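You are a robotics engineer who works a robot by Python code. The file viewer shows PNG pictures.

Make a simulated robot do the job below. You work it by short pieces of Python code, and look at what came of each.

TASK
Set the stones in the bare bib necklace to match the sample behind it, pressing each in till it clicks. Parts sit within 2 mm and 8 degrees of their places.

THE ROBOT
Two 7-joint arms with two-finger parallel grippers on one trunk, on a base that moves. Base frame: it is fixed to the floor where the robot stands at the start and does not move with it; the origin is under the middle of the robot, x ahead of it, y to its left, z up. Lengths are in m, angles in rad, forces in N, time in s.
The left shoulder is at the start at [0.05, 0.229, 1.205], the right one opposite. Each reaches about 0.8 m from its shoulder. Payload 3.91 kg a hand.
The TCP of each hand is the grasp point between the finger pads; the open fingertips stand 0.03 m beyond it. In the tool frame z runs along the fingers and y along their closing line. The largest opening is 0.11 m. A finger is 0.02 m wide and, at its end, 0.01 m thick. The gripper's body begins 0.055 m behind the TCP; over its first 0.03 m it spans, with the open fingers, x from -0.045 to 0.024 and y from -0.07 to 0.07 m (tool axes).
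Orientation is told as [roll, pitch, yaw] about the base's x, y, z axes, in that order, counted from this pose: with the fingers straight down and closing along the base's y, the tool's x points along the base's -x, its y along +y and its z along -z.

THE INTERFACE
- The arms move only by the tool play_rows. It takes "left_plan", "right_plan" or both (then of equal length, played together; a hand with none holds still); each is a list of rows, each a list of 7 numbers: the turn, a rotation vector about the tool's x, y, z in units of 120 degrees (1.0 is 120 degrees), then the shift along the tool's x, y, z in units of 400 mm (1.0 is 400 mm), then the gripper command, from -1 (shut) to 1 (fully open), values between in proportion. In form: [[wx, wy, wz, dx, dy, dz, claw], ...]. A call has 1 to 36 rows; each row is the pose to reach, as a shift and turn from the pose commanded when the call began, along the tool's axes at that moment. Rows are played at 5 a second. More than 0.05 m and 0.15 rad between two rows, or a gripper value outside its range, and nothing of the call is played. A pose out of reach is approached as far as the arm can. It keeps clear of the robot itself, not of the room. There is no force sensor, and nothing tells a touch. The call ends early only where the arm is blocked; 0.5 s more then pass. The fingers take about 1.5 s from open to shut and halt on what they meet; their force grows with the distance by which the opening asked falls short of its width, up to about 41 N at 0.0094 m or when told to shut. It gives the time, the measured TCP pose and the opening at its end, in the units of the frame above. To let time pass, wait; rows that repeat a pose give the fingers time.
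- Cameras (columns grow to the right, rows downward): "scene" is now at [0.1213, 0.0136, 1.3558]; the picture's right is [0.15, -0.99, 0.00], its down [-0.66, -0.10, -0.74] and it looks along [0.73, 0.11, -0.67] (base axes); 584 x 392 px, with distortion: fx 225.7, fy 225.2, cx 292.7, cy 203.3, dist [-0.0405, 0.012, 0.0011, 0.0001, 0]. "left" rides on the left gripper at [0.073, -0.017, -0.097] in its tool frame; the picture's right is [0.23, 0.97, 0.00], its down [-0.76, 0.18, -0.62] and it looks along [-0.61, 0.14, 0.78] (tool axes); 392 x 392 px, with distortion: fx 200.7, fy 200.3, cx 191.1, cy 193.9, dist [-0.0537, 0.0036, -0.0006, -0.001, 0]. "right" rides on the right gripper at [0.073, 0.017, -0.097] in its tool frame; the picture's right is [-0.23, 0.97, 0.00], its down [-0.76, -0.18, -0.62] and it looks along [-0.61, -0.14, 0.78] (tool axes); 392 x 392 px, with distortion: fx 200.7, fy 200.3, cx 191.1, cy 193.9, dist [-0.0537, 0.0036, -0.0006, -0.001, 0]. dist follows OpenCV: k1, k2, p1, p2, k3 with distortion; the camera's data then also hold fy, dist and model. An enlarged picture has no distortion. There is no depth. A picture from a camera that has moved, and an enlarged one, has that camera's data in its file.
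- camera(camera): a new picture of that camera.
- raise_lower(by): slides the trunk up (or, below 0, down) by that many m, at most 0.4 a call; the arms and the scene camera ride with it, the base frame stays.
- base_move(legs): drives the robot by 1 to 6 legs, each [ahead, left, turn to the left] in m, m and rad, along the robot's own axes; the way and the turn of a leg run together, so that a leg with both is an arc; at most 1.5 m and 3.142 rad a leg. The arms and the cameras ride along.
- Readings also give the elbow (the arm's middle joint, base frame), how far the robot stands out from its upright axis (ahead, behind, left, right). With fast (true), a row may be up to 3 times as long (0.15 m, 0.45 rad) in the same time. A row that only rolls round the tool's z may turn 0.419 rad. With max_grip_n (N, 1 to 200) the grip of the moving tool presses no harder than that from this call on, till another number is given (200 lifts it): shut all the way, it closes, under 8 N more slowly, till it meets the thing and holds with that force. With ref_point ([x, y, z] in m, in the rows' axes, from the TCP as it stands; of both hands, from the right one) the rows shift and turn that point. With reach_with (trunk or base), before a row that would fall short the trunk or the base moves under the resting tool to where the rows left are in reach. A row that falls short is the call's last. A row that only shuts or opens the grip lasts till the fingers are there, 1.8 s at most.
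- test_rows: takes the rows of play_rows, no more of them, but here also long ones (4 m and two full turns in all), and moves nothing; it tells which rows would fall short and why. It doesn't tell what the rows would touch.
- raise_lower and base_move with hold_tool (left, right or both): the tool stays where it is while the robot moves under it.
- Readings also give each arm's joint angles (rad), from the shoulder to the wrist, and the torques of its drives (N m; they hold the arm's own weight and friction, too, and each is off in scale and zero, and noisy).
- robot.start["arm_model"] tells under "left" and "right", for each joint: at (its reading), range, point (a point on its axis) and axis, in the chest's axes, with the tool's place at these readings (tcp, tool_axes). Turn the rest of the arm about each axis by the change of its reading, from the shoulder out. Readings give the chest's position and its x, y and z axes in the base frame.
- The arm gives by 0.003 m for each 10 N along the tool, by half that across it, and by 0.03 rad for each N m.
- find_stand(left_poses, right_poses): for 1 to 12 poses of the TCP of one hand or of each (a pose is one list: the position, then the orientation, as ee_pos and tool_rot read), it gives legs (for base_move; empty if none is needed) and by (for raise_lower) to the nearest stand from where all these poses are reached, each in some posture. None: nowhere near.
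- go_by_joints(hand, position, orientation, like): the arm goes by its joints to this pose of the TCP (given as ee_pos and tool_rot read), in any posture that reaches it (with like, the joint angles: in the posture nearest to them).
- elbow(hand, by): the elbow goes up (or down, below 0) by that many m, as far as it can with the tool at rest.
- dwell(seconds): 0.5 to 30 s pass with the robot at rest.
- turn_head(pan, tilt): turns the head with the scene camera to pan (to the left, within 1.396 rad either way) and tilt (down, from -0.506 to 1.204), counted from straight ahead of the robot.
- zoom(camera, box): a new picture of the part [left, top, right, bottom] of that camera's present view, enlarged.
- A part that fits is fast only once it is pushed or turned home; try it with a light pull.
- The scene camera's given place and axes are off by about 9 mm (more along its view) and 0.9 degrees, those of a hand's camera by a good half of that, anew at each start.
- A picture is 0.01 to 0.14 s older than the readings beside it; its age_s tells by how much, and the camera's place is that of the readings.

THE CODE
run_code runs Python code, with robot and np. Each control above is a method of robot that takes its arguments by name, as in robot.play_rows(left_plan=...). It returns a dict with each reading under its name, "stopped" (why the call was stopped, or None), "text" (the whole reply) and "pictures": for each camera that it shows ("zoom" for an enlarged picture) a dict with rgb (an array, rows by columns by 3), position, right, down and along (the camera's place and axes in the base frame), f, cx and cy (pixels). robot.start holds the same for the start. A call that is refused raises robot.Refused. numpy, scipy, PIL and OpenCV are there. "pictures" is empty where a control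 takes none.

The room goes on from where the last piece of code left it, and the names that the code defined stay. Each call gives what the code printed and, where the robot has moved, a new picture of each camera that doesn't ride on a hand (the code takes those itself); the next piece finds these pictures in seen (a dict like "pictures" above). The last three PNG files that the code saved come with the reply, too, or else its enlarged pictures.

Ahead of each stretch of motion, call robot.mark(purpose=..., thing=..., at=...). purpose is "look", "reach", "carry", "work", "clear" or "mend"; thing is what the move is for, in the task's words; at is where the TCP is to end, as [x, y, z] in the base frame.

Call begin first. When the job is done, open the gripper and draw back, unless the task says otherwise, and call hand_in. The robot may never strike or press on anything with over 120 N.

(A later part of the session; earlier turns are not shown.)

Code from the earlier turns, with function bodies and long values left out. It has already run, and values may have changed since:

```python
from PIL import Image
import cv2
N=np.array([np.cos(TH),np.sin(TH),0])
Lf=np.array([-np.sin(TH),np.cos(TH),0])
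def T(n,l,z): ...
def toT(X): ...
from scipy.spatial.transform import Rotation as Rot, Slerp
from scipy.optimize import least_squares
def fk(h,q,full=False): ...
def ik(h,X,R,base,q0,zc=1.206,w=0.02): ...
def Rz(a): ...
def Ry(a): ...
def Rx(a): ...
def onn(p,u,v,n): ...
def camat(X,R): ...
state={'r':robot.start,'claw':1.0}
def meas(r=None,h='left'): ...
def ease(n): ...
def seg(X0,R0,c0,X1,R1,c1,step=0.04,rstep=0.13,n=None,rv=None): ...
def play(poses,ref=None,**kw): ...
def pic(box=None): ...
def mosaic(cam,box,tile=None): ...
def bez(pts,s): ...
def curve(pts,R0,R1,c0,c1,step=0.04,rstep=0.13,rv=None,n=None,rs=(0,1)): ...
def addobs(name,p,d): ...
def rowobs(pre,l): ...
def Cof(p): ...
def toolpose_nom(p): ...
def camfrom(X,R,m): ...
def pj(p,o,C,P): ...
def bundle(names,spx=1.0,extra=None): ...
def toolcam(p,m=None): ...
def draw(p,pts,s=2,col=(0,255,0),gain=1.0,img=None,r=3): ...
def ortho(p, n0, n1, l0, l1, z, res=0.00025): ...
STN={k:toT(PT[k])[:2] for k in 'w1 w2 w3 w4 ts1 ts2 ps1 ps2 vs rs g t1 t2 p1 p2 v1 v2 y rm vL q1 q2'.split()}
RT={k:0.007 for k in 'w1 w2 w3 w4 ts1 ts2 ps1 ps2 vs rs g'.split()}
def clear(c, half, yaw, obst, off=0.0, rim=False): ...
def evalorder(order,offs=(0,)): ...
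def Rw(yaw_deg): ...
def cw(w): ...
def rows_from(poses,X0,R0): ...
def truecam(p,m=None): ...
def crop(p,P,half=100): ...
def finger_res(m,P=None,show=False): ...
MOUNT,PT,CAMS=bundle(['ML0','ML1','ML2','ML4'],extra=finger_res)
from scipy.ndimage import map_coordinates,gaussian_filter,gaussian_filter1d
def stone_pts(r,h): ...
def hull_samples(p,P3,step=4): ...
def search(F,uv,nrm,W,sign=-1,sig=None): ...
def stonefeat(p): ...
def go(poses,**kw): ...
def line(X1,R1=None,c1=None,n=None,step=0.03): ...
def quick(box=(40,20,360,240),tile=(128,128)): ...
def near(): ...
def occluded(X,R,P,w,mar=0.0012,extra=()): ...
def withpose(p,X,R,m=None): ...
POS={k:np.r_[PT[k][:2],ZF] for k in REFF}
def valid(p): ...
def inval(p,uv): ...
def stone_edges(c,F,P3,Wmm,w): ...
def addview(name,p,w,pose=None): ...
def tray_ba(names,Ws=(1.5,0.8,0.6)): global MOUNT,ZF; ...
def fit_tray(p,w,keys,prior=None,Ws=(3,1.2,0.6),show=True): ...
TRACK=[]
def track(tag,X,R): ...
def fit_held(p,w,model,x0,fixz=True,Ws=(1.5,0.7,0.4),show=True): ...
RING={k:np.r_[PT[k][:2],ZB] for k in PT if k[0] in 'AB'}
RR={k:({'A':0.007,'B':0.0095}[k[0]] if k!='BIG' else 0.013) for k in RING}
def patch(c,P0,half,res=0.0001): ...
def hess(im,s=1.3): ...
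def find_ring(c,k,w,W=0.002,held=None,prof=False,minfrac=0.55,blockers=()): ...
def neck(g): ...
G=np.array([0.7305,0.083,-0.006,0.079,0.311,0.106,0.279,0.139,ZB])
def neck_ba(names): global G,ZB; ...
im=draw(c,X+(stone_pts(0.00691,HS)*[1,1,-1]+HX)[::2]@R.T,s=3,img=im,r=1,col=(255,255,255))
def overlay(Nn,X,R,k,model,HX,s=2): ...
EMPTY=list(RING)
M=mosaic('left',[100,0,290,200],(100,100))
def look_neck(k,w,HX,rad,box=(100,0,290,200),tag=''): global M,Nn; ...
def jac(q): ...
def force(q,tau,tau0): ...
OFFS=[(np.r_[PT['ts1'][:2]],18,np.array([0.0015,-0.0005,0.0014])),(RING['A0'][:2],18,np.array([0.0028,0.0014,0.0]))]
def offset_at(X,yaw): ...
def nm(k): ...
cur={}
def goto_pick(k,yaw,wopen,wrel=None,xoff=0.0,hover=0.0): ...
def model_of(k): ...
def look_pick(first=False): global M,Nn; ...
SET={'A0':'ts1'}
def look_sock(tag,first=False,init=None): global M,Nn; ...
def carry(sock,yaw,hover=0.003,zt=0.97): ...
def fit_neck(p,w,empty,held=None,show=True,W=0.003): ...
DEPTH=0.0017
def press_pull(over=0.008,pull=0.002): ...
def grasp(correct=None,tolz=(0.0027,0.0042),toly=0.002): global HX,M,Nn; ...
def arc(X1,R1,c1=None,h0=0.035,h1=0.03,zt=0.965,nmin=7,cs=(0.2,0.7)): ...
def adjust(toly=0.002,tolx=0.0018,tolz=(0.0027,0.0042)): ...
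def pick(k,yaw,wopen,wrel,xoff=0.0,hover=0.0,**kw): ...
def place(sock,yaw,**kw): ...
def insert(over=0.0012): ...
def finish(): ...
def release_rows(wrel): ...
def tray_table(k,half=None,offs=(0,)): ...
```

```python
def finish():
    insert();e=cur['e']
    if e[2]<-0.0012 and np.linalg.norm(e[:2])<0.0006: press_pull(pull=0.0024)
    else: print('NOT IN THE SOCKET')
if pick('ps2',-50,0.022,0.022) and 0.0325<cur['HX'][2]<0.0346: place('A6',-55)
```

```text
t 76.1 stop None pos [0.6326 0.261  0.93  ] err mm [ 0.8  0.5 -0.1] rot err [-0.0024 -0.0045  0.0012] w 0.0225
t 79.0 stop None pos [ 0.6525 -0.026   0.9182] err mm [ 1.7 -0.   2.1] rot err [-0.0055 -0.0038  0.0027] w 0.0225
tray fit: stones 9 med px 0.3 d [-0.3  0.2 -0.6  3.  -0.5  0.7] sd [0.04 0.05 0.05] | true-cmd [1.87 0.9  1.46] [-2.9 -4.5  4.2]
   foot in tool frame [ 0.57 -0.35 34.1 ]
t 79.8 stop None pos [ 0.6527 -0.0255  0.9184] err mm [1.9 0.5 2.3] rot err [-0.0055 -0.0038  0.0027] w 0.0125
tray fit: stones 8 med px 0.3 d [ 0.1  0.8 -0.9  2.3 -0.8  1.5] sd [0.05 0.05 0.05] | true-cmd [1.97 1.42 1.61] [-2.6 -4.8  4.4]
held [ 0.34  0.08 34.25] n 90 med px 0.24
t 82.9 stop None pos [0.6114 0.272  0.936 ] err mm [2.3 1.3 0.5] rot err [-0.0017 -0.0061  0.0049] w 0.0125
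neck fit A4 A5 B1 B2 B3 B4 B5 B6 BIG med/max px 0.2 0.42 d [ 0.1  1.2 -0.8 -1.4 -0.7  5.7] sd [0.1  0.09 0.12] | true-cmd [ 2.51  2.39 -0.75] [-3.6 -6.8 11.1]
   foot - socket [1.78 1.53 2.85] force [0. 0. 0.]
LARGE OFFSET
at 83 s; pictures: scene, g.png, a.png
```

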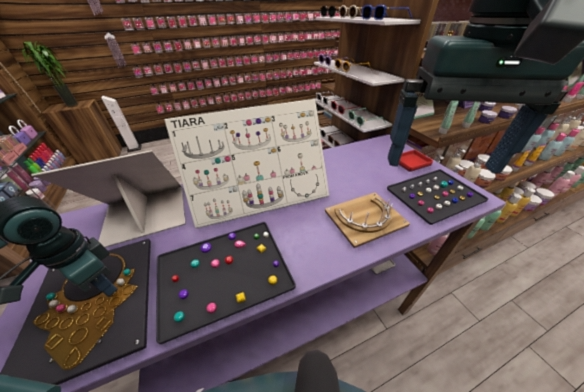

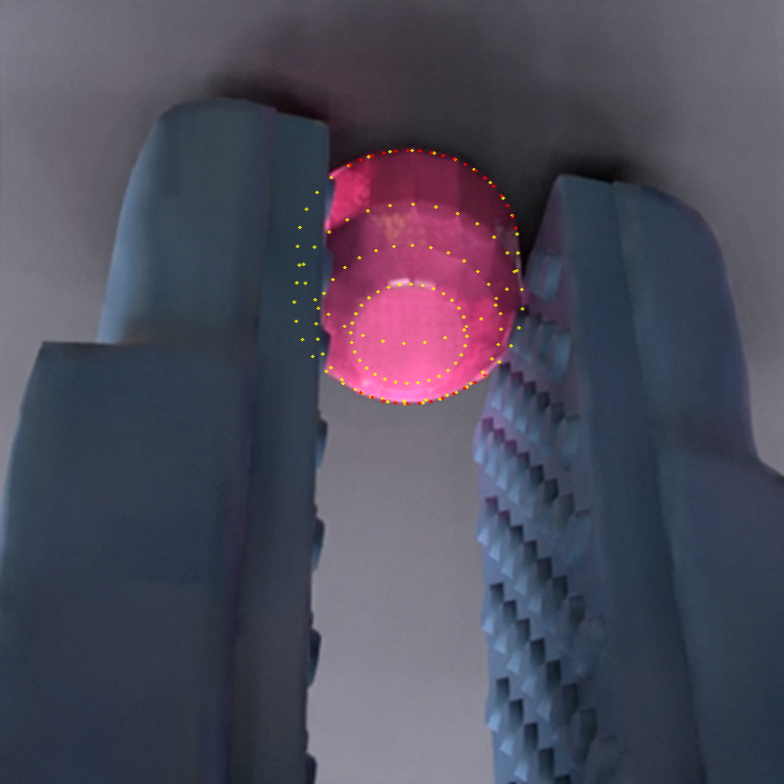

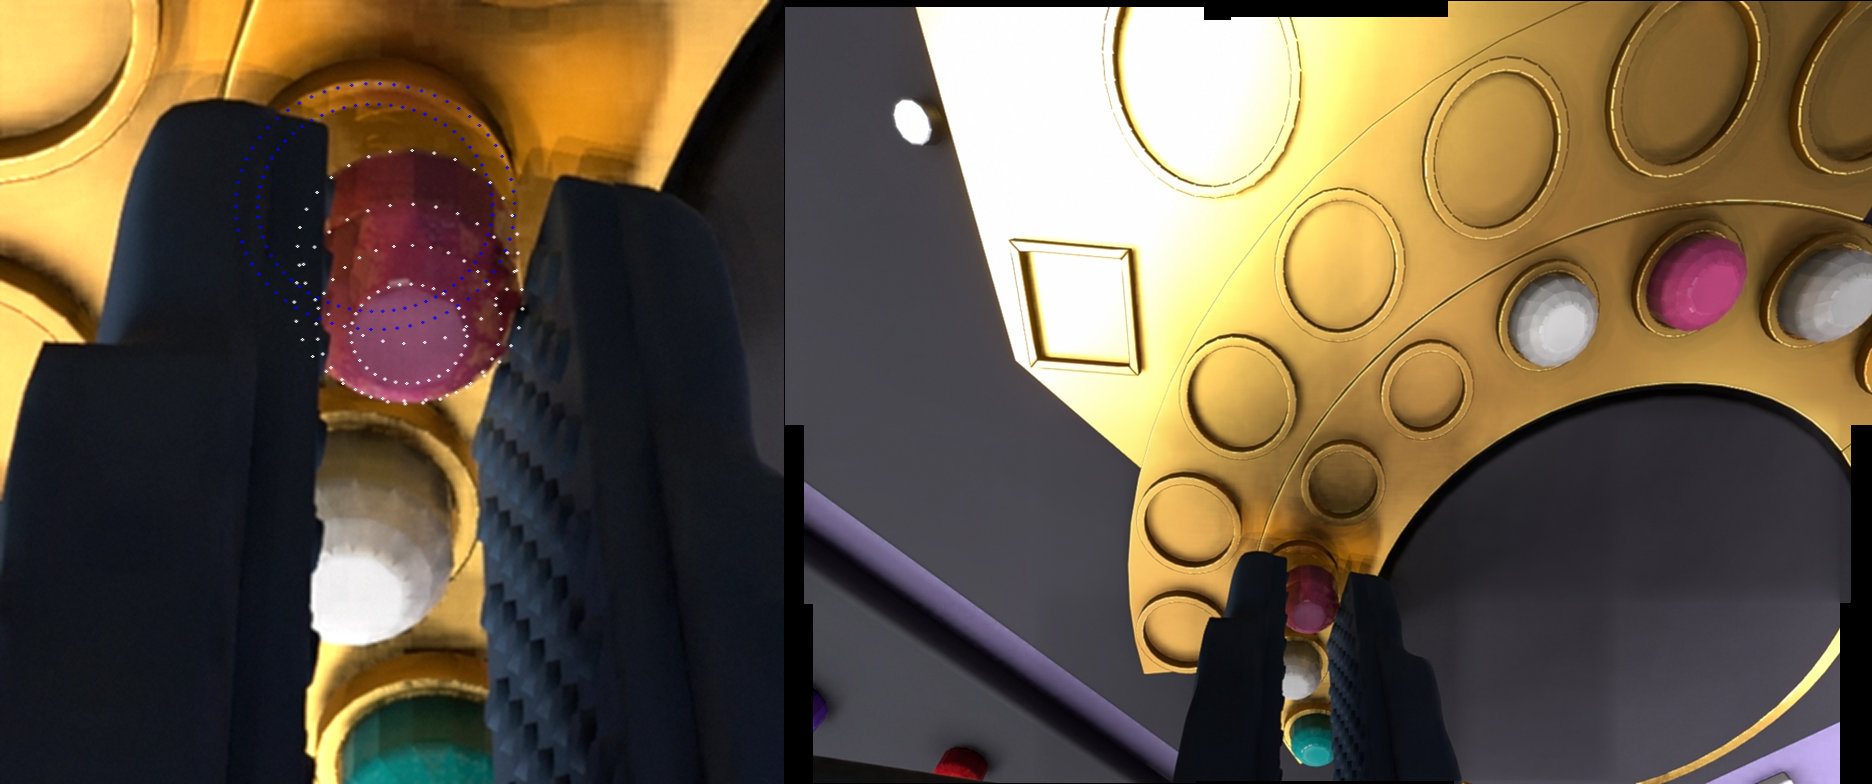

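```python
def nudge(h=0.0018):
    e=cur['e'];Xc,Rc=state['C'];d=-e+[0,0,min(h,e[2])]
    robot.mark(purpose='carry',thing=cur['name'],at=(cur['pose'][0]+d).tolist())
    go(line(Xc+d,n=1));look_sock('low')
def place(sock,yaw,**kw):
    carry(sock,yaw,**kw);e=cur['e']
    if 0.0018<np.linalg.norm(e[:2])<0.004 and e[2]>0.001: nudge();e=cur['e']
    if np.linalg.norm(e[:2])<=0.0018 and e[2]>0.0005: finish()
    else: print('LARGE OFFSET')
nudge()
if np.linalg.norm(cur['e'][:2])<0.0015: finish()
```

```text
t 83.8 stop None pos [0.6089 0.2705 0.935 ] err mm [1.6 1.3 0.5] rot err [-0.0039 -0.0058 -0.0021] w 0.0125
neck fit A4 A5 B1 B2 B3 B4 B5 BIG med/max px 0.13 0.34 d [ 0.3  0.4 -1.   0.1 -0.2  6.1] sd [0.1  0.08 0.14] | true-cmd [ 1.61  2.3  -0.07] [-4.1 -7.7  3.2]
   foot - socket [-0.87 -0.1   2.48] force [ 2.6  0.5 -2.9]
t 84.6 stop None pos [0.6107 0.2692 0.9319] err mm [ 2.5 -0.1  2.8] rot err [-0.0012 -0.0053 -0.0051] w 0.0125
neck fit A4 A5 B1 B2 B3 B4 B5 BIG med/max px 0.13 0.47 d [-0.4  1.6 -1.5 -0.3 -0.3 10. ] sd [0.09 0.08 0.14] | true-cmd [1.58 2.3  1.07] [-1.6 -6.8  5.4]
   foot - socket [-0.05  0.08 -1.76] force [ 2.2 -2.2 -5.9]
t 86.2 stop None pos [0.6107 0.2696 0.9333] err mm [2.5 0.3 0.6] rot err [-0.0034 -0.005  -0.0031] w 0.0125
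neck fit A4 A5 B1 B2 B3 B4 B5 BIG med/max px 0.22 0.71 d [ 0.1  1.5 -2.7  3.9  1.5  9.1] sd [0.1  0.1  0.15] | true-cmd [ 1.67  2.24 -2.36] [ 0.5 -4.7  5.5]
   foot - socket [-0.04  0.09 -1.6 ] force [-1.   0.4  2.7]
   PULL: commanded above seat 2.4 read rise 1.3 rise against the necklace 0.17
at 86 s; pictures: scene, a.png, b.png
```

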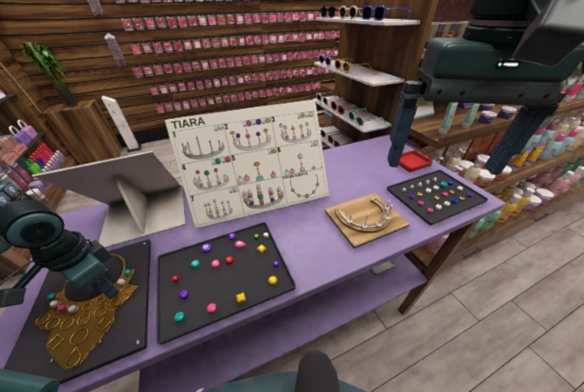

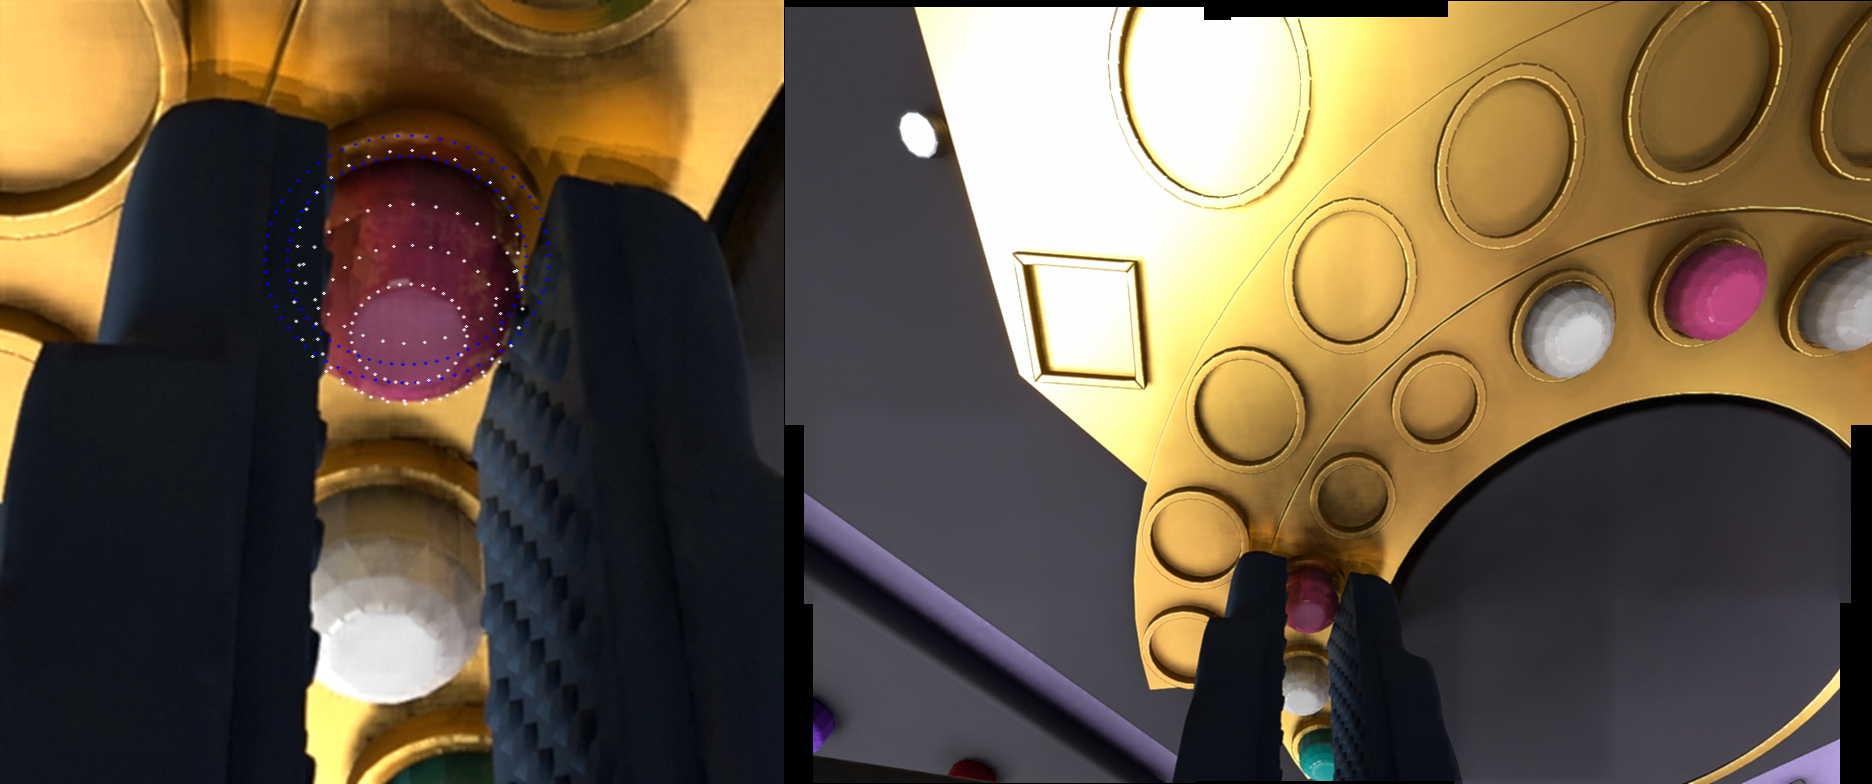

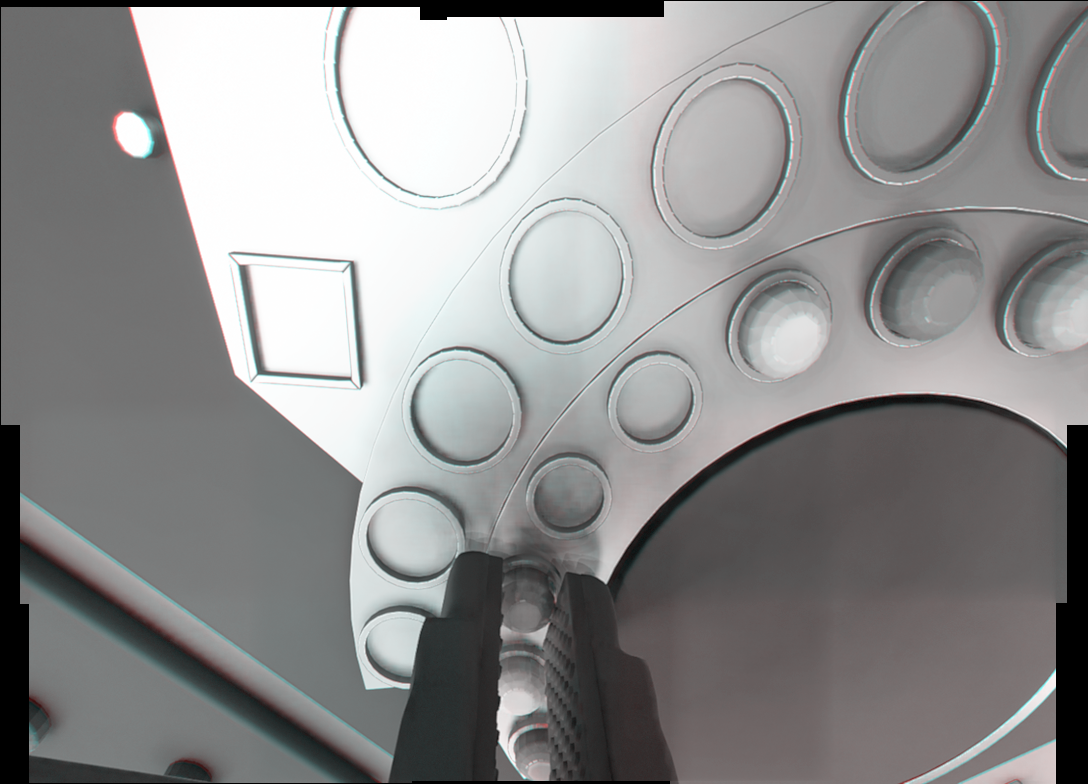

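```python
state['dneck']=np.array([0.5,0.8,-1.0,0,0,4])/1000
if pick('w4',-90,0.022,0.022,xoff=-0.0035) and 0.0325<cur['HX'][2]<0.0346: place('A5',-74)
```

```text
t 86.8 stop None pos [0.6089 0.2695 0.9309] err mm [0.7 0.2 0.8] rot err [-0.0045 -0.0066 -0.0031] w 0.0226
t 90.4 stop None pos [ 0.7604 -0.0573  0.917 ] err mm [2.1 1.6 1. ] rot err [-0.0063 -0.0003  0.0028] w 0.0226
tray fit: stones 5 med px 0.31 d [-0.7 -0.2 -0.9 -2.1  3.  -1. ] sd [0.06 0.07 0.09] | true-cmd [1.57 1.44 0.49] [-7.8  0.4  1.9]
   foot in tool frame [-3.9  -0.28 33.05]
t 91.0 stop None pos [ 0.7604 -0.0572  0.917 ] err mm [2.1 1.7 1. ] rot err [-0.0063 -0.0003  0.0028] w 0.0122
tray fit: stones 4 med px 0.32 d [-0.7 -0.2 -1.2  0.1  4.7 -0.9] sd [0.07 0.06 0.13] | true-cmd [1.54 1.53 0.2 ] [-5.6  2.1  2.1]
held [-3.75  0.17 32.76] n 66 med px 0.22
t 94.7 stop None pos [0.5897 0.2912 0.9346] err mm [2.4 2.  0.5] rot err [-0.0046 -0.0022  0.0035] w 0.012
neck fit A4 B0 B1 B2 B3 B4 BIG med/max px 0.12 0.46 d [-0.8  0.8 -0.9 -0.7  0.4  8.5] sd [0.09 0.09 0.13] | true-cmd [ 1.23  2.24 -0.93] [-3.6 -2.3 11.1]
   foot - socket [-0.8   0.28  2.77] force [0. 0. 0.]
t 95.6 stop None pos [0.59   0.2893 0.9311] err mm [1.9 0.3 2.8] rot err [-0.0034 -0.0038  0.0035] w 0.012
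neck fit A4 B0 B1 B2 B3 B4 BIG med/max px 0.14 0.56 d [-0.6  2.  -1.4 -1.2  0.9  2.8] sd [0.08 0.08 0.13] | true-cmd [1.12 2.67 0.82] [-4.1 -3.6  5.7]
   foot - socket [-0.08  0.39 -1.27] force [-0.1 -0.9 -3.7]
t 97.0 stop None pos [0.5898 0.2893 0.9305] err mm [ 1.7  0.3 -1.4] rot err [-0.005  -0.005   0.0035] w 0.0119
neck fit A4 B0 B1 B2 B3 B4 BIG med/max px 0.16 0.46 d [ 0.4  1.5 -1.2  1.   1.7  2.6] sd [0.09 0.08 0.13] | true-cmd [ 1.09  2.6  -2.67] [-2.6 -3.6  5.5]
   foot - socket [-0.11  0.38 -1.17] force [-2.9  0.1  3.8]
   PULL: commanded above seat 2.4 read rise -0.1 rise against the necklace 0.1
at 97 s; pictures: scene, g.png, a.png, b.png
```

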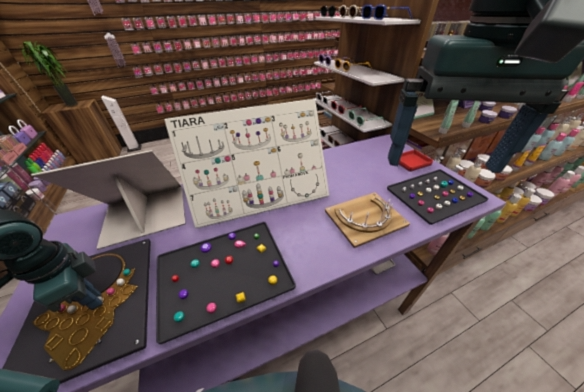

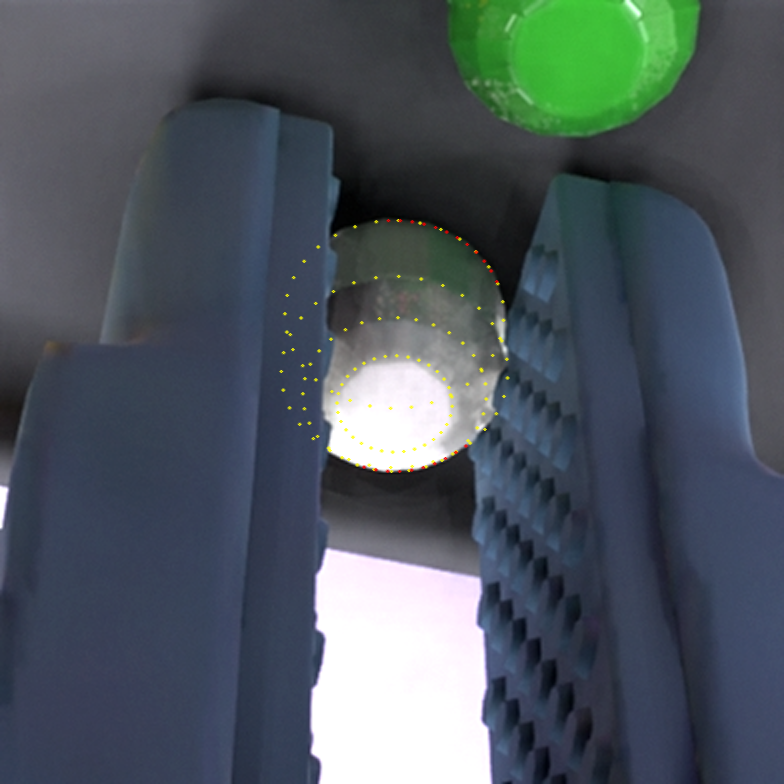

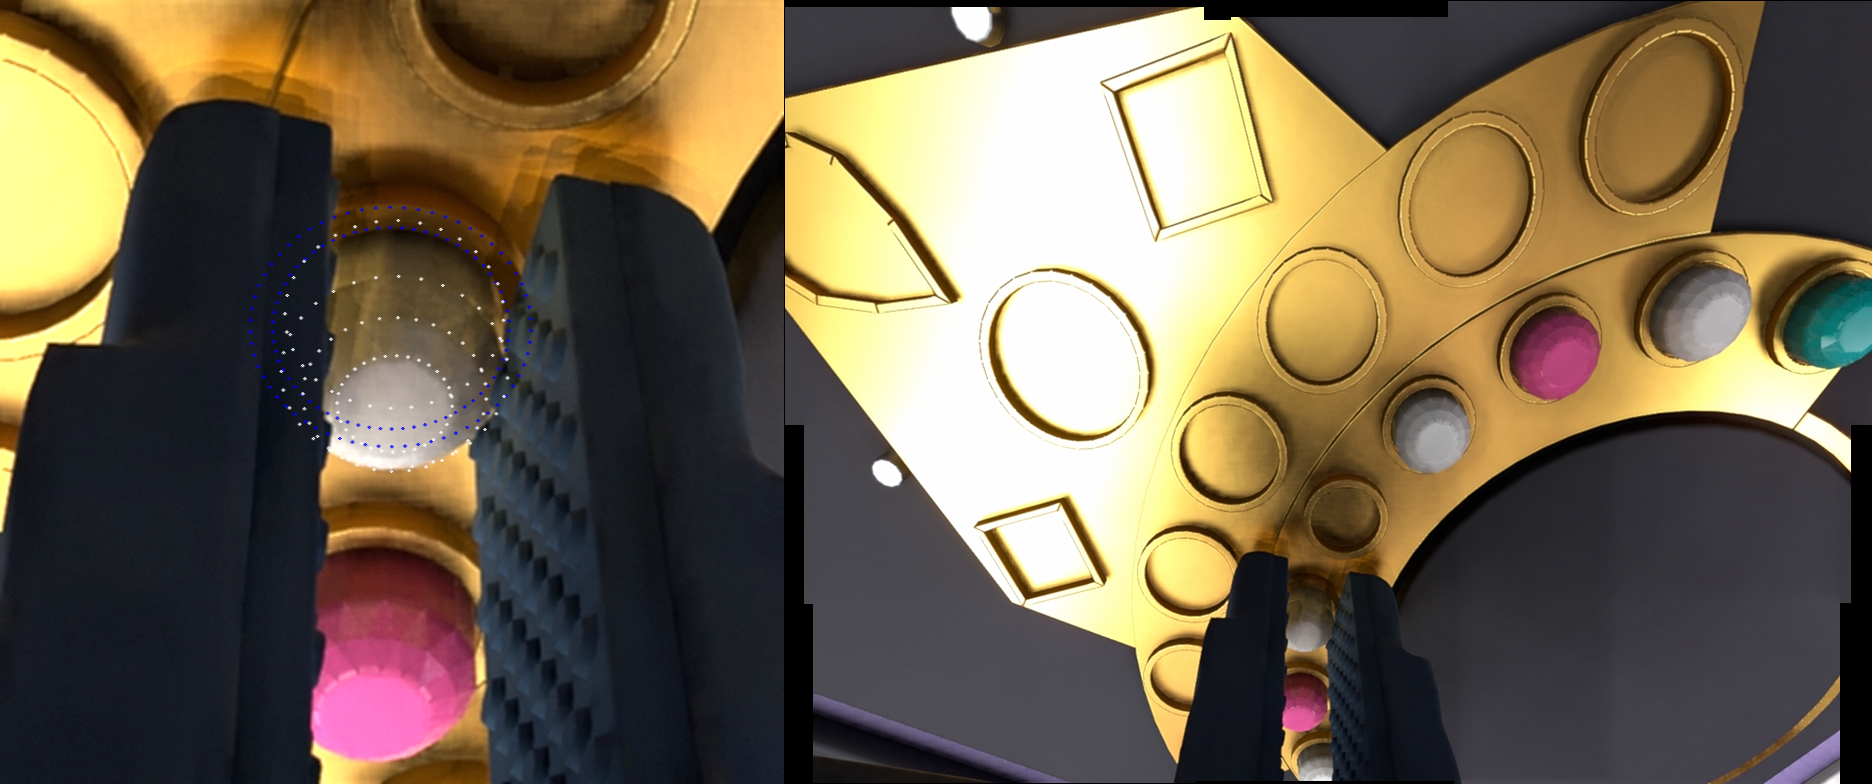

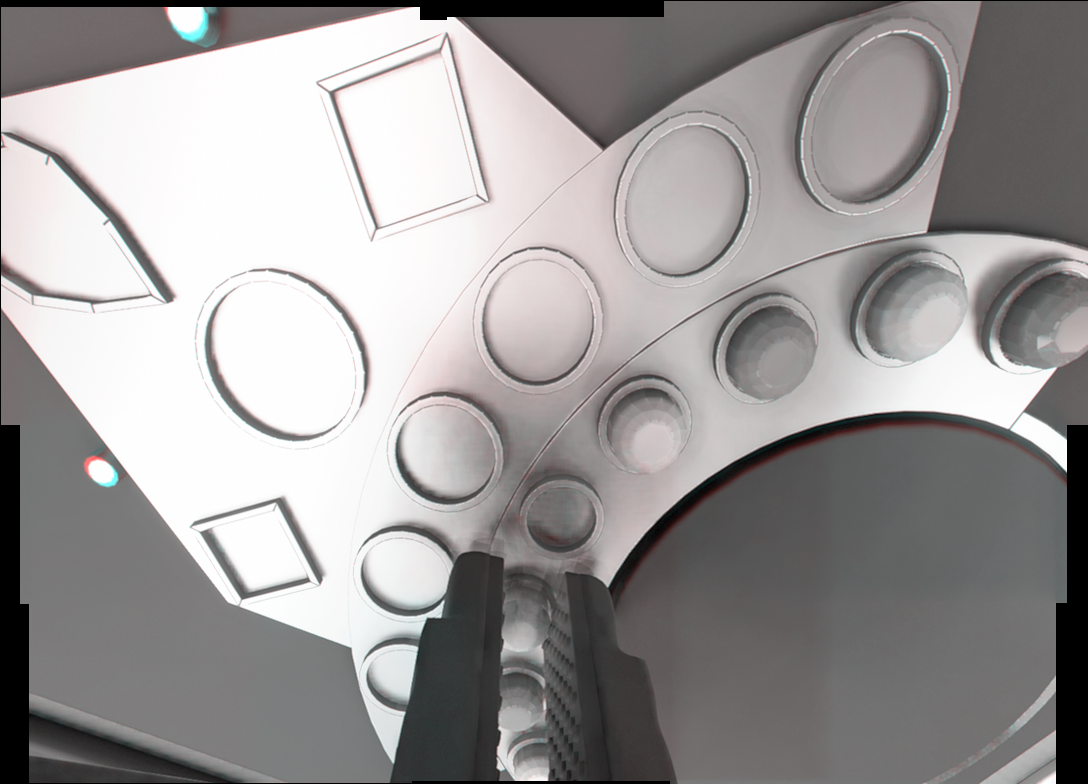

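```python
import os,glob
fs=sorted(glob.glob('*_zoom.png'),key=lambda s:int(s.split('_')[0]));print(len(fs),fs[-3:],[f for f in os.listdir('.') if 'zoom' not in f][:40])
im=Image.open(fs[-1]);print(im.info)
```

```text
0 [] ['now.json', '.link', 's0.png', '.new', 'a.png', 'g.png', '.mark', 'c.png', 'h.png', 'z0.png', '.shown', 'z3.png', 'z1.png', 'l0.png', 'printed.txt', 'pics', 'z2.png', 'q.png', 'r0.png', 'b.png']
Traceback (most recent call last):
  File "code64", line 3, in <module>
    im=Image.open(fs[-1]);print(im.info)
                  ~~^^^^
IndexError: list index out of range
at 97 s; pictures: none, as the robot has not moved
```

```python
fs=sorted(glob.glob('pics/*'));print(len(fs),fs[:6],fs[-6:])
zs=[f for f in fs if f.endswith('zoom.png')]
if zs: print(Image.open(zs[-1]).info)
```

```text
1404 ['pics/000_left.json', 'pics/000_left.png', 'pics/000_right.json', 'pics/000_right.png', 'pics/000_scene.json', 'pics/000_scene.png'] ['pics/762_zoom.json', 'pics/762_zoom.png', 'pics/763_zoom.json', 'pics/763_zoom.png', 'pics/764_scene.json', 'pics/764_scene.png']
{}
at 97 s; pictures: none, as the robot has not moved
```

```python
import json
print(open('pics/763_zoom.json').read()[:600])
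groups=[]
for f in sorted(glob.glob('pics/*_zoom.json'),key=lambda s:int(os.path.basename(s).split('_')[0])):
    d=json.load(open(f));key=tuple(d['position'])
    if not groups or groups[-1][0]!=key: groups.append((key,[]))
    groups[-1][1].append((f,d))
for i,(k,g) in enumerate(groups): print(i,k,len(g),os.path.basename(g[0][0])[:3],end=' | ')
```

```text
{"position": [0.5294, 0.339, 1.0269], "right": [0.6424, 0.7664, 0.001], "down": [0.5967, -0.5009, 0.627], "along": [0.481, -0.4023, -0.7791], "f": 1221.1, "cx": 202.5, "cy": 299.5, "age_s": 0.034}
0 (0.1213, 0.0136, 1.3558) 6 002 | 1 (0.3265, 0.1892, 1.3324) 2 010 | 2 (0.3176, -0.1267, 1.3324) 1 012 | 3 (0.1213, 0.0136, 1.3558) 5 013 | 4 (0.3265, 0.1892, 1.3324) 6 023 | 5 (0.1213, 0.0136, 1.3558) 6 029 | 6 (0.5104, 0.4109, 1.3193) 16 038 | 7 (0.8198, 0.2002, 1.3207) 20 059 | 8 (0.9357, 0.4089, 1.2652) 11 082 | 9 (0.3578, -0.1114, 1.3555) 6 096 | 10 (0.5935, 0.052, 1.0331) 36 108 | 11 (0.5967, 0.0525, 1.0159) 9 145 | 12 (0.5949, 0.0535, 1.0163) 8 156 | 13 (0.5926, 0.0528, 1.0152) 9 166 | 14 (0.561, 0.3392, 1.0331) 25 177 | 15 (0.5563, 0.3379, 1.0291) 7 204 | 16 (0.556, 0.3394, 1.0274) 7 213 | 17 (0.555, 0.338, 1.028) 7 222 | 18 (0.5563, 0.3392, 1.0275) 7 231 | 19 (0.3579, -0.1114, 1.3533) 6 239 | 20 (0.6451, 0.1085, 1.014) 9 247 | 21 (0.6439, 0.1094, 1.0157) 9 258 | 22 (0.5534, 0.3106, 1.0322) 13 269 | 23 (0.5527, 0.3118, 1.0283) 13 284 | 24 (0.5533, 0.313, 1.0279) 13 299 | 25 (0.5945, -0.0241, 1.0146) 9 315 | 26 (0.5933, -0.0258, 1.0131) 9 325 | 27 (0.5634, 0.2841, 1.0306) 13 336 | 28 (0.5654, 0.2822, 1.029) 13 350 | 29 (0.564, 0.2827, 1.0298) 13 364 | 30 (0.7249, 0.1229, 1.0183) 9 380 | 31 (0.7249, 0.1244, 1.0172) 9 392 | 32 (0.3579, -0.1114, 1.3584) 1 402 | 33 (0.7245, 0.123, 1.0149) 9 404 | 34 (0.7245, 0.1231, 1.0149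) 9 415 | 35 (0.5967, 0.2598, 1.032) 13 425 | 36 (0.5969, 0.2582, 1.0284) 13 439 | 37 (0.5958, 0.2592, 1.0287) 29 453 | 38 (0.6357, -0.0428, 1.0146) 9 485 | 39 (0.6365, -0.0435, 1.0145) 9 495 | 40 (0.6365, -0.0435, 1.0144) 9 505 | 41 (0.5837, 0.236, 1.0301) 13 516 | 42 (0.584, 0.2352, 1.027) 13 530 | 43 (0.5836, 0.2364, 1.0318) 13 544 | 44 (0.5325, -0.0372, 1.015) 9 560 | 45 (0.5326, -0.0372, 1.015) 9 570 | 46 (0.5566, 0.2674, 1.0315) 13 580 | 47 (0.5562, 0.2677, 1.0267) 13 594 | 48 (0.556, 0.2659, 1.0275) 13 608 | 49 (0.5806, -0.0039, 1.0147) 9 624 | 50 (0.5799, -0.0047, 1.0156) 9 634 | 51 (0.5406, 0.2984, 1.0316) 13 644 | 52 (0.5374, 0.299, 1.032) 13 659 | 53 (0.5387, 0.2978, 1.0279) 13 673 | 54 (0.538, 0.2978, 1.0291) 13 687 | 55 (0.7178, 0.0051, 1.0144) 9 703 | 56 (0.7177, 0.0052, 1.0143) 9 713 | 57 (0.5309, 0.3382, 1.0304) 13 723 | 58 (0.5314, 0.3381, 1.0265) 13 737 | 59 (0.5294, 0.339, 1.0269) 13 751 |
at 97 s; pictures: none, as the robot has not moved
```

```python
def stitch(Z):
    F=float(np.median([z['f'] for z in Z]));xs=[];ys=[]
    for z in Z:
        h,w=z['rgb'].shape[:2];xs+=[-z['cx']*F/z['f'],(w-1-z['cx'])*F/z['f']];ys+=[-z['cy']*F/z['f'],(h-1-z['cy'])*F/z['f']]
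    cx,cy=-np.floor(min(xs)),-np.floor(min(ys));W,H=int(max(xs)+cx)+1,int(max(ys)+cy)+1
    acc=np.zeros((H,W,3),np.float32);wt=np.zeros((H,W),np.float32)
    for z in Z:
        s=F/z['f'];A=np.array([[s,0,cx-s*z['cx']],[0,s,cy-s*z['cy']]]);h,w=z['rgb'].shape[:2]
        wm=np.outer(np.minimum(np.arange(h),np.arange(h)[::-1]).clip(0,25),np.minimum(np.arange(w),np.arange(w)[::-1]).clip(0,25)).astype(np.float32)
        ww=cv2.warpAffine(wm,A,(W,H));acc+=cv2.warpAffine(z['rgb'].astype(np.float32),A,(W,H),flags=cv2.INTER_CUBIC,borderMode=cv2.BORDER_REPLICATE)*ww[...,None];wt+=ww
    out={k:np.array(Z[0][k]) for k in ('position','right','down','along')}
    out.update(f=F,cx=cx,cy=cy,rgb=(acc/np.maximum(wt,1e-6)[...,None]).clip(0,255).astype(np.uint8));return out
def load(i,n=12): return stitch([dict(d,rgb=np.array(Image.open(f[:-4]+'png').convert('RGB'))) for f,d in groups[i][1][:n]])
CEN=T(G[0],G[1],0)
OUTL=np.array([[0.716,0.173],[0.685,0.165],[0.664,0.183],[0.630,0.158],[0.597,0.144],[0.537,0.100],[0.537,0.068],[0.597,0.024],[0.630,0.009],[0.663,-0.016],[0.684,0.002],[0.715,-0.007]])
def pad_lift(A,B,pose,w,HX,vis=False):
    X,R=pose;c=withpose(A,X,R);H,W=A['rgb'].shape[:2]
    vv,uu=np.mgrid[:H,:W];D=c['along']+((uu-c['cx'])/c['f'])[...,None]*c['right']+((vv-c['cy'])/c['f'])[...,None]*c['down']
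    hit=lambda z:c['position']+D*((z-c['position'][2])/np.minimum(D[...,2],-1e-3))[...,None]
    P=hit(0.8965);n_=P@N;l_=P@Lf;rad=np.linalg.norm((P-CEN)[...,:2],axis=2)
    lg=lambda m:np.log(m['rgb'].astype(np.float32).mean(2)+8)
    gold=lambda m:(m['rgb'][...,0].astype(int)-m['rgb'][...,2]>14)
    poly=np.zeros((1400,1400),np.uint8);cv2.fillPoly(poly,[np.round(np.c_[(OUTL[:,1]+0.05),(OUTL[:,0]-0.5)]*4000).astype(np.int32)],1)
    inp=poly[np.clip((n_-0.5)*4000,0,1399).astype(int),np.clip((l_+0.05)*4000,0,1399).astype(int)]>0
    neckm=((inp|(rad<0.066))&(rad>0.0595))|((gold(A)|gold(B))&(l_>-0.03))
    pin=sum(np.linalg.norm((P-PT[k])[...,:2],axis=2)<0.0042 for k in('pl','pr'))>0
    m=((cv2.dilate(neckm.astype(np.uint8),np.ones((7,7),np.uint8))==0)|(pin&~inp))&(n_>0.525)&(n_<0.83)&(l_<0.25)&(l_>-0.34)&cv2.erode((valid(A)&valid(B)).astype(np.uint8),np.ones((21,21),np.uint8),borderValue=0).astype(bool)
    for k in SET:
        if k in RING: m&=np.linalg.norm((hit(0.903)-RING[k])[...,:2],axis=2)>RR[k]+0.003
    onpad=(l_>-0.031)&(l_<0.2)&(n_<0.806)
    P=np.where((pin|(rad<0.06))[...,None],hit(0.8975),np.where(onpad[...,None],hit(0.8935),hit(0.887)))
    d=np.zeros(6)
    for sg in (4,2,1.2):
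        bp=lambda I:gaussian_filter(I,sg)-gaussian_filter(I,sg*2.2)
        if sg<3:
            mm=m.astype(np.float32);bp=lambda I:gaussian_filter(I,sg)-gaussian_filter(I,sg*1.8)
        a,b=bp(lg(A)),bp(lg(B));gy,gx=np.gradient(a);gm=np.hypot(gx,gy)
        me=cv2.erode(m.astype(np.uint8),np.ones((int(2*sg)|1,)*2,np.uint8))>0
        sel=me&(gm>0.025/sg**1.0*0.5);ii=np.flatnonzero(sel);ii=ii[~occluded(X,R,P.reshape(-1,3)[ii],w,mar=0.004,extra=[(HX+[-.014,-.014,-.01],HX+[.014,.014,0])])];ii=ii[::max(1,len(ii)//5000)]
        Ps=P.reshape(-1,3)[ii];a0=a.ravel()[ii];sc=np.maximum(gaussian_filter(gm,sg*1.5).ravel()[ii],0.01/sg)
        def f(d):
            uv=pj(B,*camfrom(X+d[:3],Rot.from_rotvec(d[3:]).as_matrix()@R,MOUNT),Ps)
            return np.r_[(map_coordinates(b,[uv[:,1],uv[:,0]],order=1,mode='nearest')-a0)/sc*np.sqrt(150/len(ii)),d[:3]/0.003,d[3:]/[0.002,0.002,0.005]]
        s=least_squares(f,d,x_scale=1e-3,diff_step=None,loss='soft_l1',f_scale=0.5);d=s.x
    mv=d[:3]+np.cross(d[3:],R@HX);sd=np.sqrt(np.diag(np.linalg.inv(s.jac.T@s.jac)))
    if vis:
        im=A['rgb'].copy();im.reshape(-1,3)[ii]=(0,255,0);return mv,d,sd,im
    return mv,d,sd
TT={t['tag']:t for t in TRACK};ims=[]
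for k,i,j,n_ in (('A0',17,18,6),('A1',23,24,12),('A2',28,29,12),('A3',36,37,12),('A8',42,43,12),('A7',47,48,12),('A6',53,54,12),('A5',58,59,12)):
    t=TT['touch'+k];mv,d,sd,im=pad_lift(load(i,n_),load(j,n_),(t['X'],t['R']),0.0125,np.array([0,0,0.0335]),vis=True)
    print(k,'hand moved against the pad',(mv*1000).round(2),'sd z',(sd[2]*1000).round(2),'rot',(d[3:]*1000).round(1),'| against the necklace',((TT['pull'+k]['X']-t['X'])[2]*1000).round(2))
    ims.append(cv2.resize(im,(480,346),interpolation=cv2.INTER_AREA))
Image.fromarray(np.vstack([np.hstack(ims[:4]),np.hstack(ims[4:])])).save('a.png')
```

```text
A0 hand moved against the pad [0.16 0.11 0.79] sd z 0.13 rot [-1.   0.3 -1.6] | against the necklace 0.22
A1 hand moved against the pad [0.26 0.53 0.69] sd z 0.11 rot [-4.1  3.7  2.6] | against the necklace 0.08
A2 hand moved against the pad [-0.36  0.11  1.56] sd z 0.09 rot [-0.6 -1.4 -0.3] | against the necklace 0.31
A3 hand moved against the pad [0.05 0.13 1.56] sd z 0.11 rot [0.5 0.2 0.3] | against the necklace 0.21
A8 hand moved against the pad [-0.1   0.71  4.  ] sd z 0.09 rot [-1.6 -4.3  0.4] | against the necklace 0.55
A7 hand moved against the pad [ 0.43 -0.62  0.81] sd z 0.09 rot [-0.9  0.2 -0.1] | against the necklace -0.06
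A6 hand moved against the pad [-0.08  0.03  0.87] sd z 0.05 rot [-1.6 -0.3  0.4] | against the necklace 0.17
A5 hand moved against the pad [-0.82  0.28  0.34] sd z 0.1 rot [ 0.1  0.  -0.2] | against the necklace 0.11
at 97 s; pictures: a.png
```

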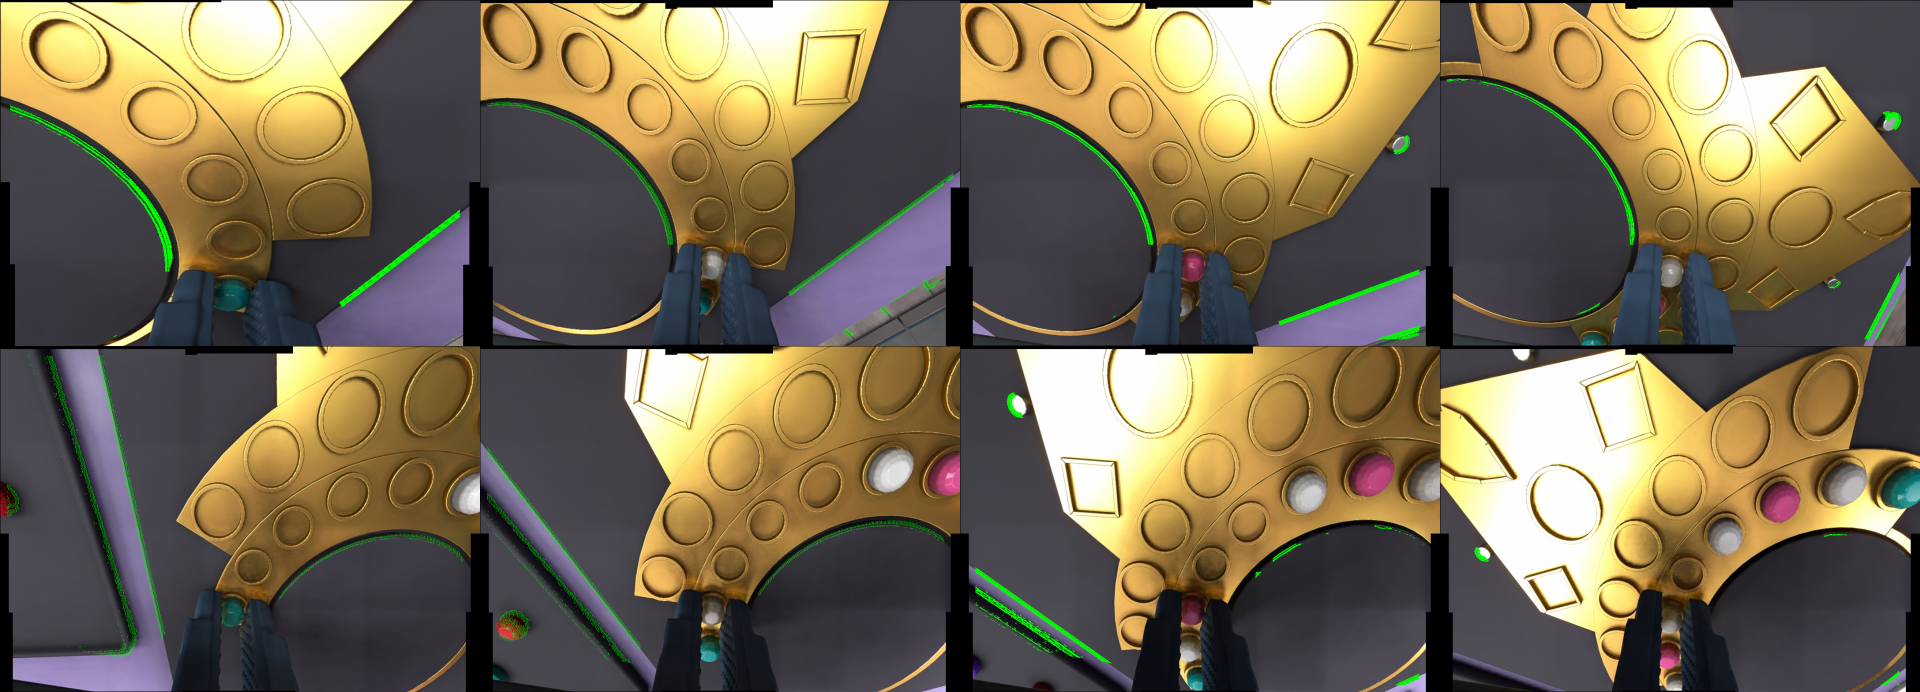

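```python
def judge():
    M0,pose0,e0=cur['touch']
    mv,d,sd=pad_lift(M0,M,pose0,cur['w'],cur['HX']);rel=cur['e'][2]-e0[2]
    print('   PULL: rise against the pad',(mv*1000).round(2),'sd',(sd[2]*1000).round(2),'against the necklace',(rel*1000).round(2))
    g=lambda m:cv2.cvtColor(m['rgb'],cv2.COLOR_RGB2GRAY)
    if M0['rgb'].shape==M['rgb'].shape: Image.fromarray((255*(np.dstack([g(M0),g(M),g(M)])/255.)**0.6).astype(np.uint8)).save('b.png')
    cur['lift']=mv[2];cur['fast']=mv[2]>0.0007 and rel<0.35*mv[2]+0.0001
    print('   FAST' if cur['fast'] else '   NOT PROVEN')
    if cur['fast']:
        if cur['sock'] in EMPTY: EMPTY.remove(cur['sock'])
        SET[cur['sock']]=cur['k']
def pull_more(d=0.0013):
    robot.mark(purpose='work',thing='light pull on the '+cur['name'],at=(cur['pose'][0]+[0,0,d]).tolist())
    go(line(state['C'][0]+[0,0,d],n=1));look_sock('pull2');judge()
def press_pull(over=0.008,pull=0.003):
    Xc,Rc=state['C'];zc=cur['zseat'];cur['touch']=(M,cur['pose'],cur['e'].copy());Xt=cur['pose'][0]
    robot.mark(purpose='work',thing='press the '+cur['name']+' till it clicks, then a light pull',at=(Xt+[0,0,0.0015]).tolist())
    zs=(zc-over*0.6,zc-over,zc-over,zc-over*0.4,zc+pull*0.5,zc+pull)
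    go([(np.r_[Xc[:2],z],Rc,-1) for z in zs]);look_sock('pull');cur['zrest']=zc-0.0002;judge()
    if cur['lift']<0.0007: pull_more()
def finish():
    insert();e=cur['e']
    if e[2]<-0.0011 and np.linalg.norm(e[:2])<0.0006: press_pull()
    else: print('NOT IN THE SOCKET')
t=TT['touchA5'];cur['touch']=(load(58),(t['X'],t['R']),t['X']+t['R']@cur['HX']-RING['A5'])
pull_more()
```

```text
t 97.5 stop None pos [0.5904 0.2897 0.9324] err mm [ 2.3  0.7 -0.8] rot err [-0.0012 -0.0034  0.0045] w 0.0119
neck fit A4 B0 B1 B2 B3 B4 BIG med/max px 0.15 0.81 d [-0.2  2.3 -3.1  4.9  0.4 -1.8] sd [0.08 0.1  0.14] | true-cmd [ 1.15  2.45 -3.96] [ 3.1 -3.2  2.3]
   foot - socket [-0.07  0.41 -1.18] force [-0.8 -2.3  2.9]
   PULL: rise against the pad [-0.52  0.04  1.75] sd 0.09 against the necklace 0.09
   FAST
at 98 s; pictures: scene, a.png, b.png
```

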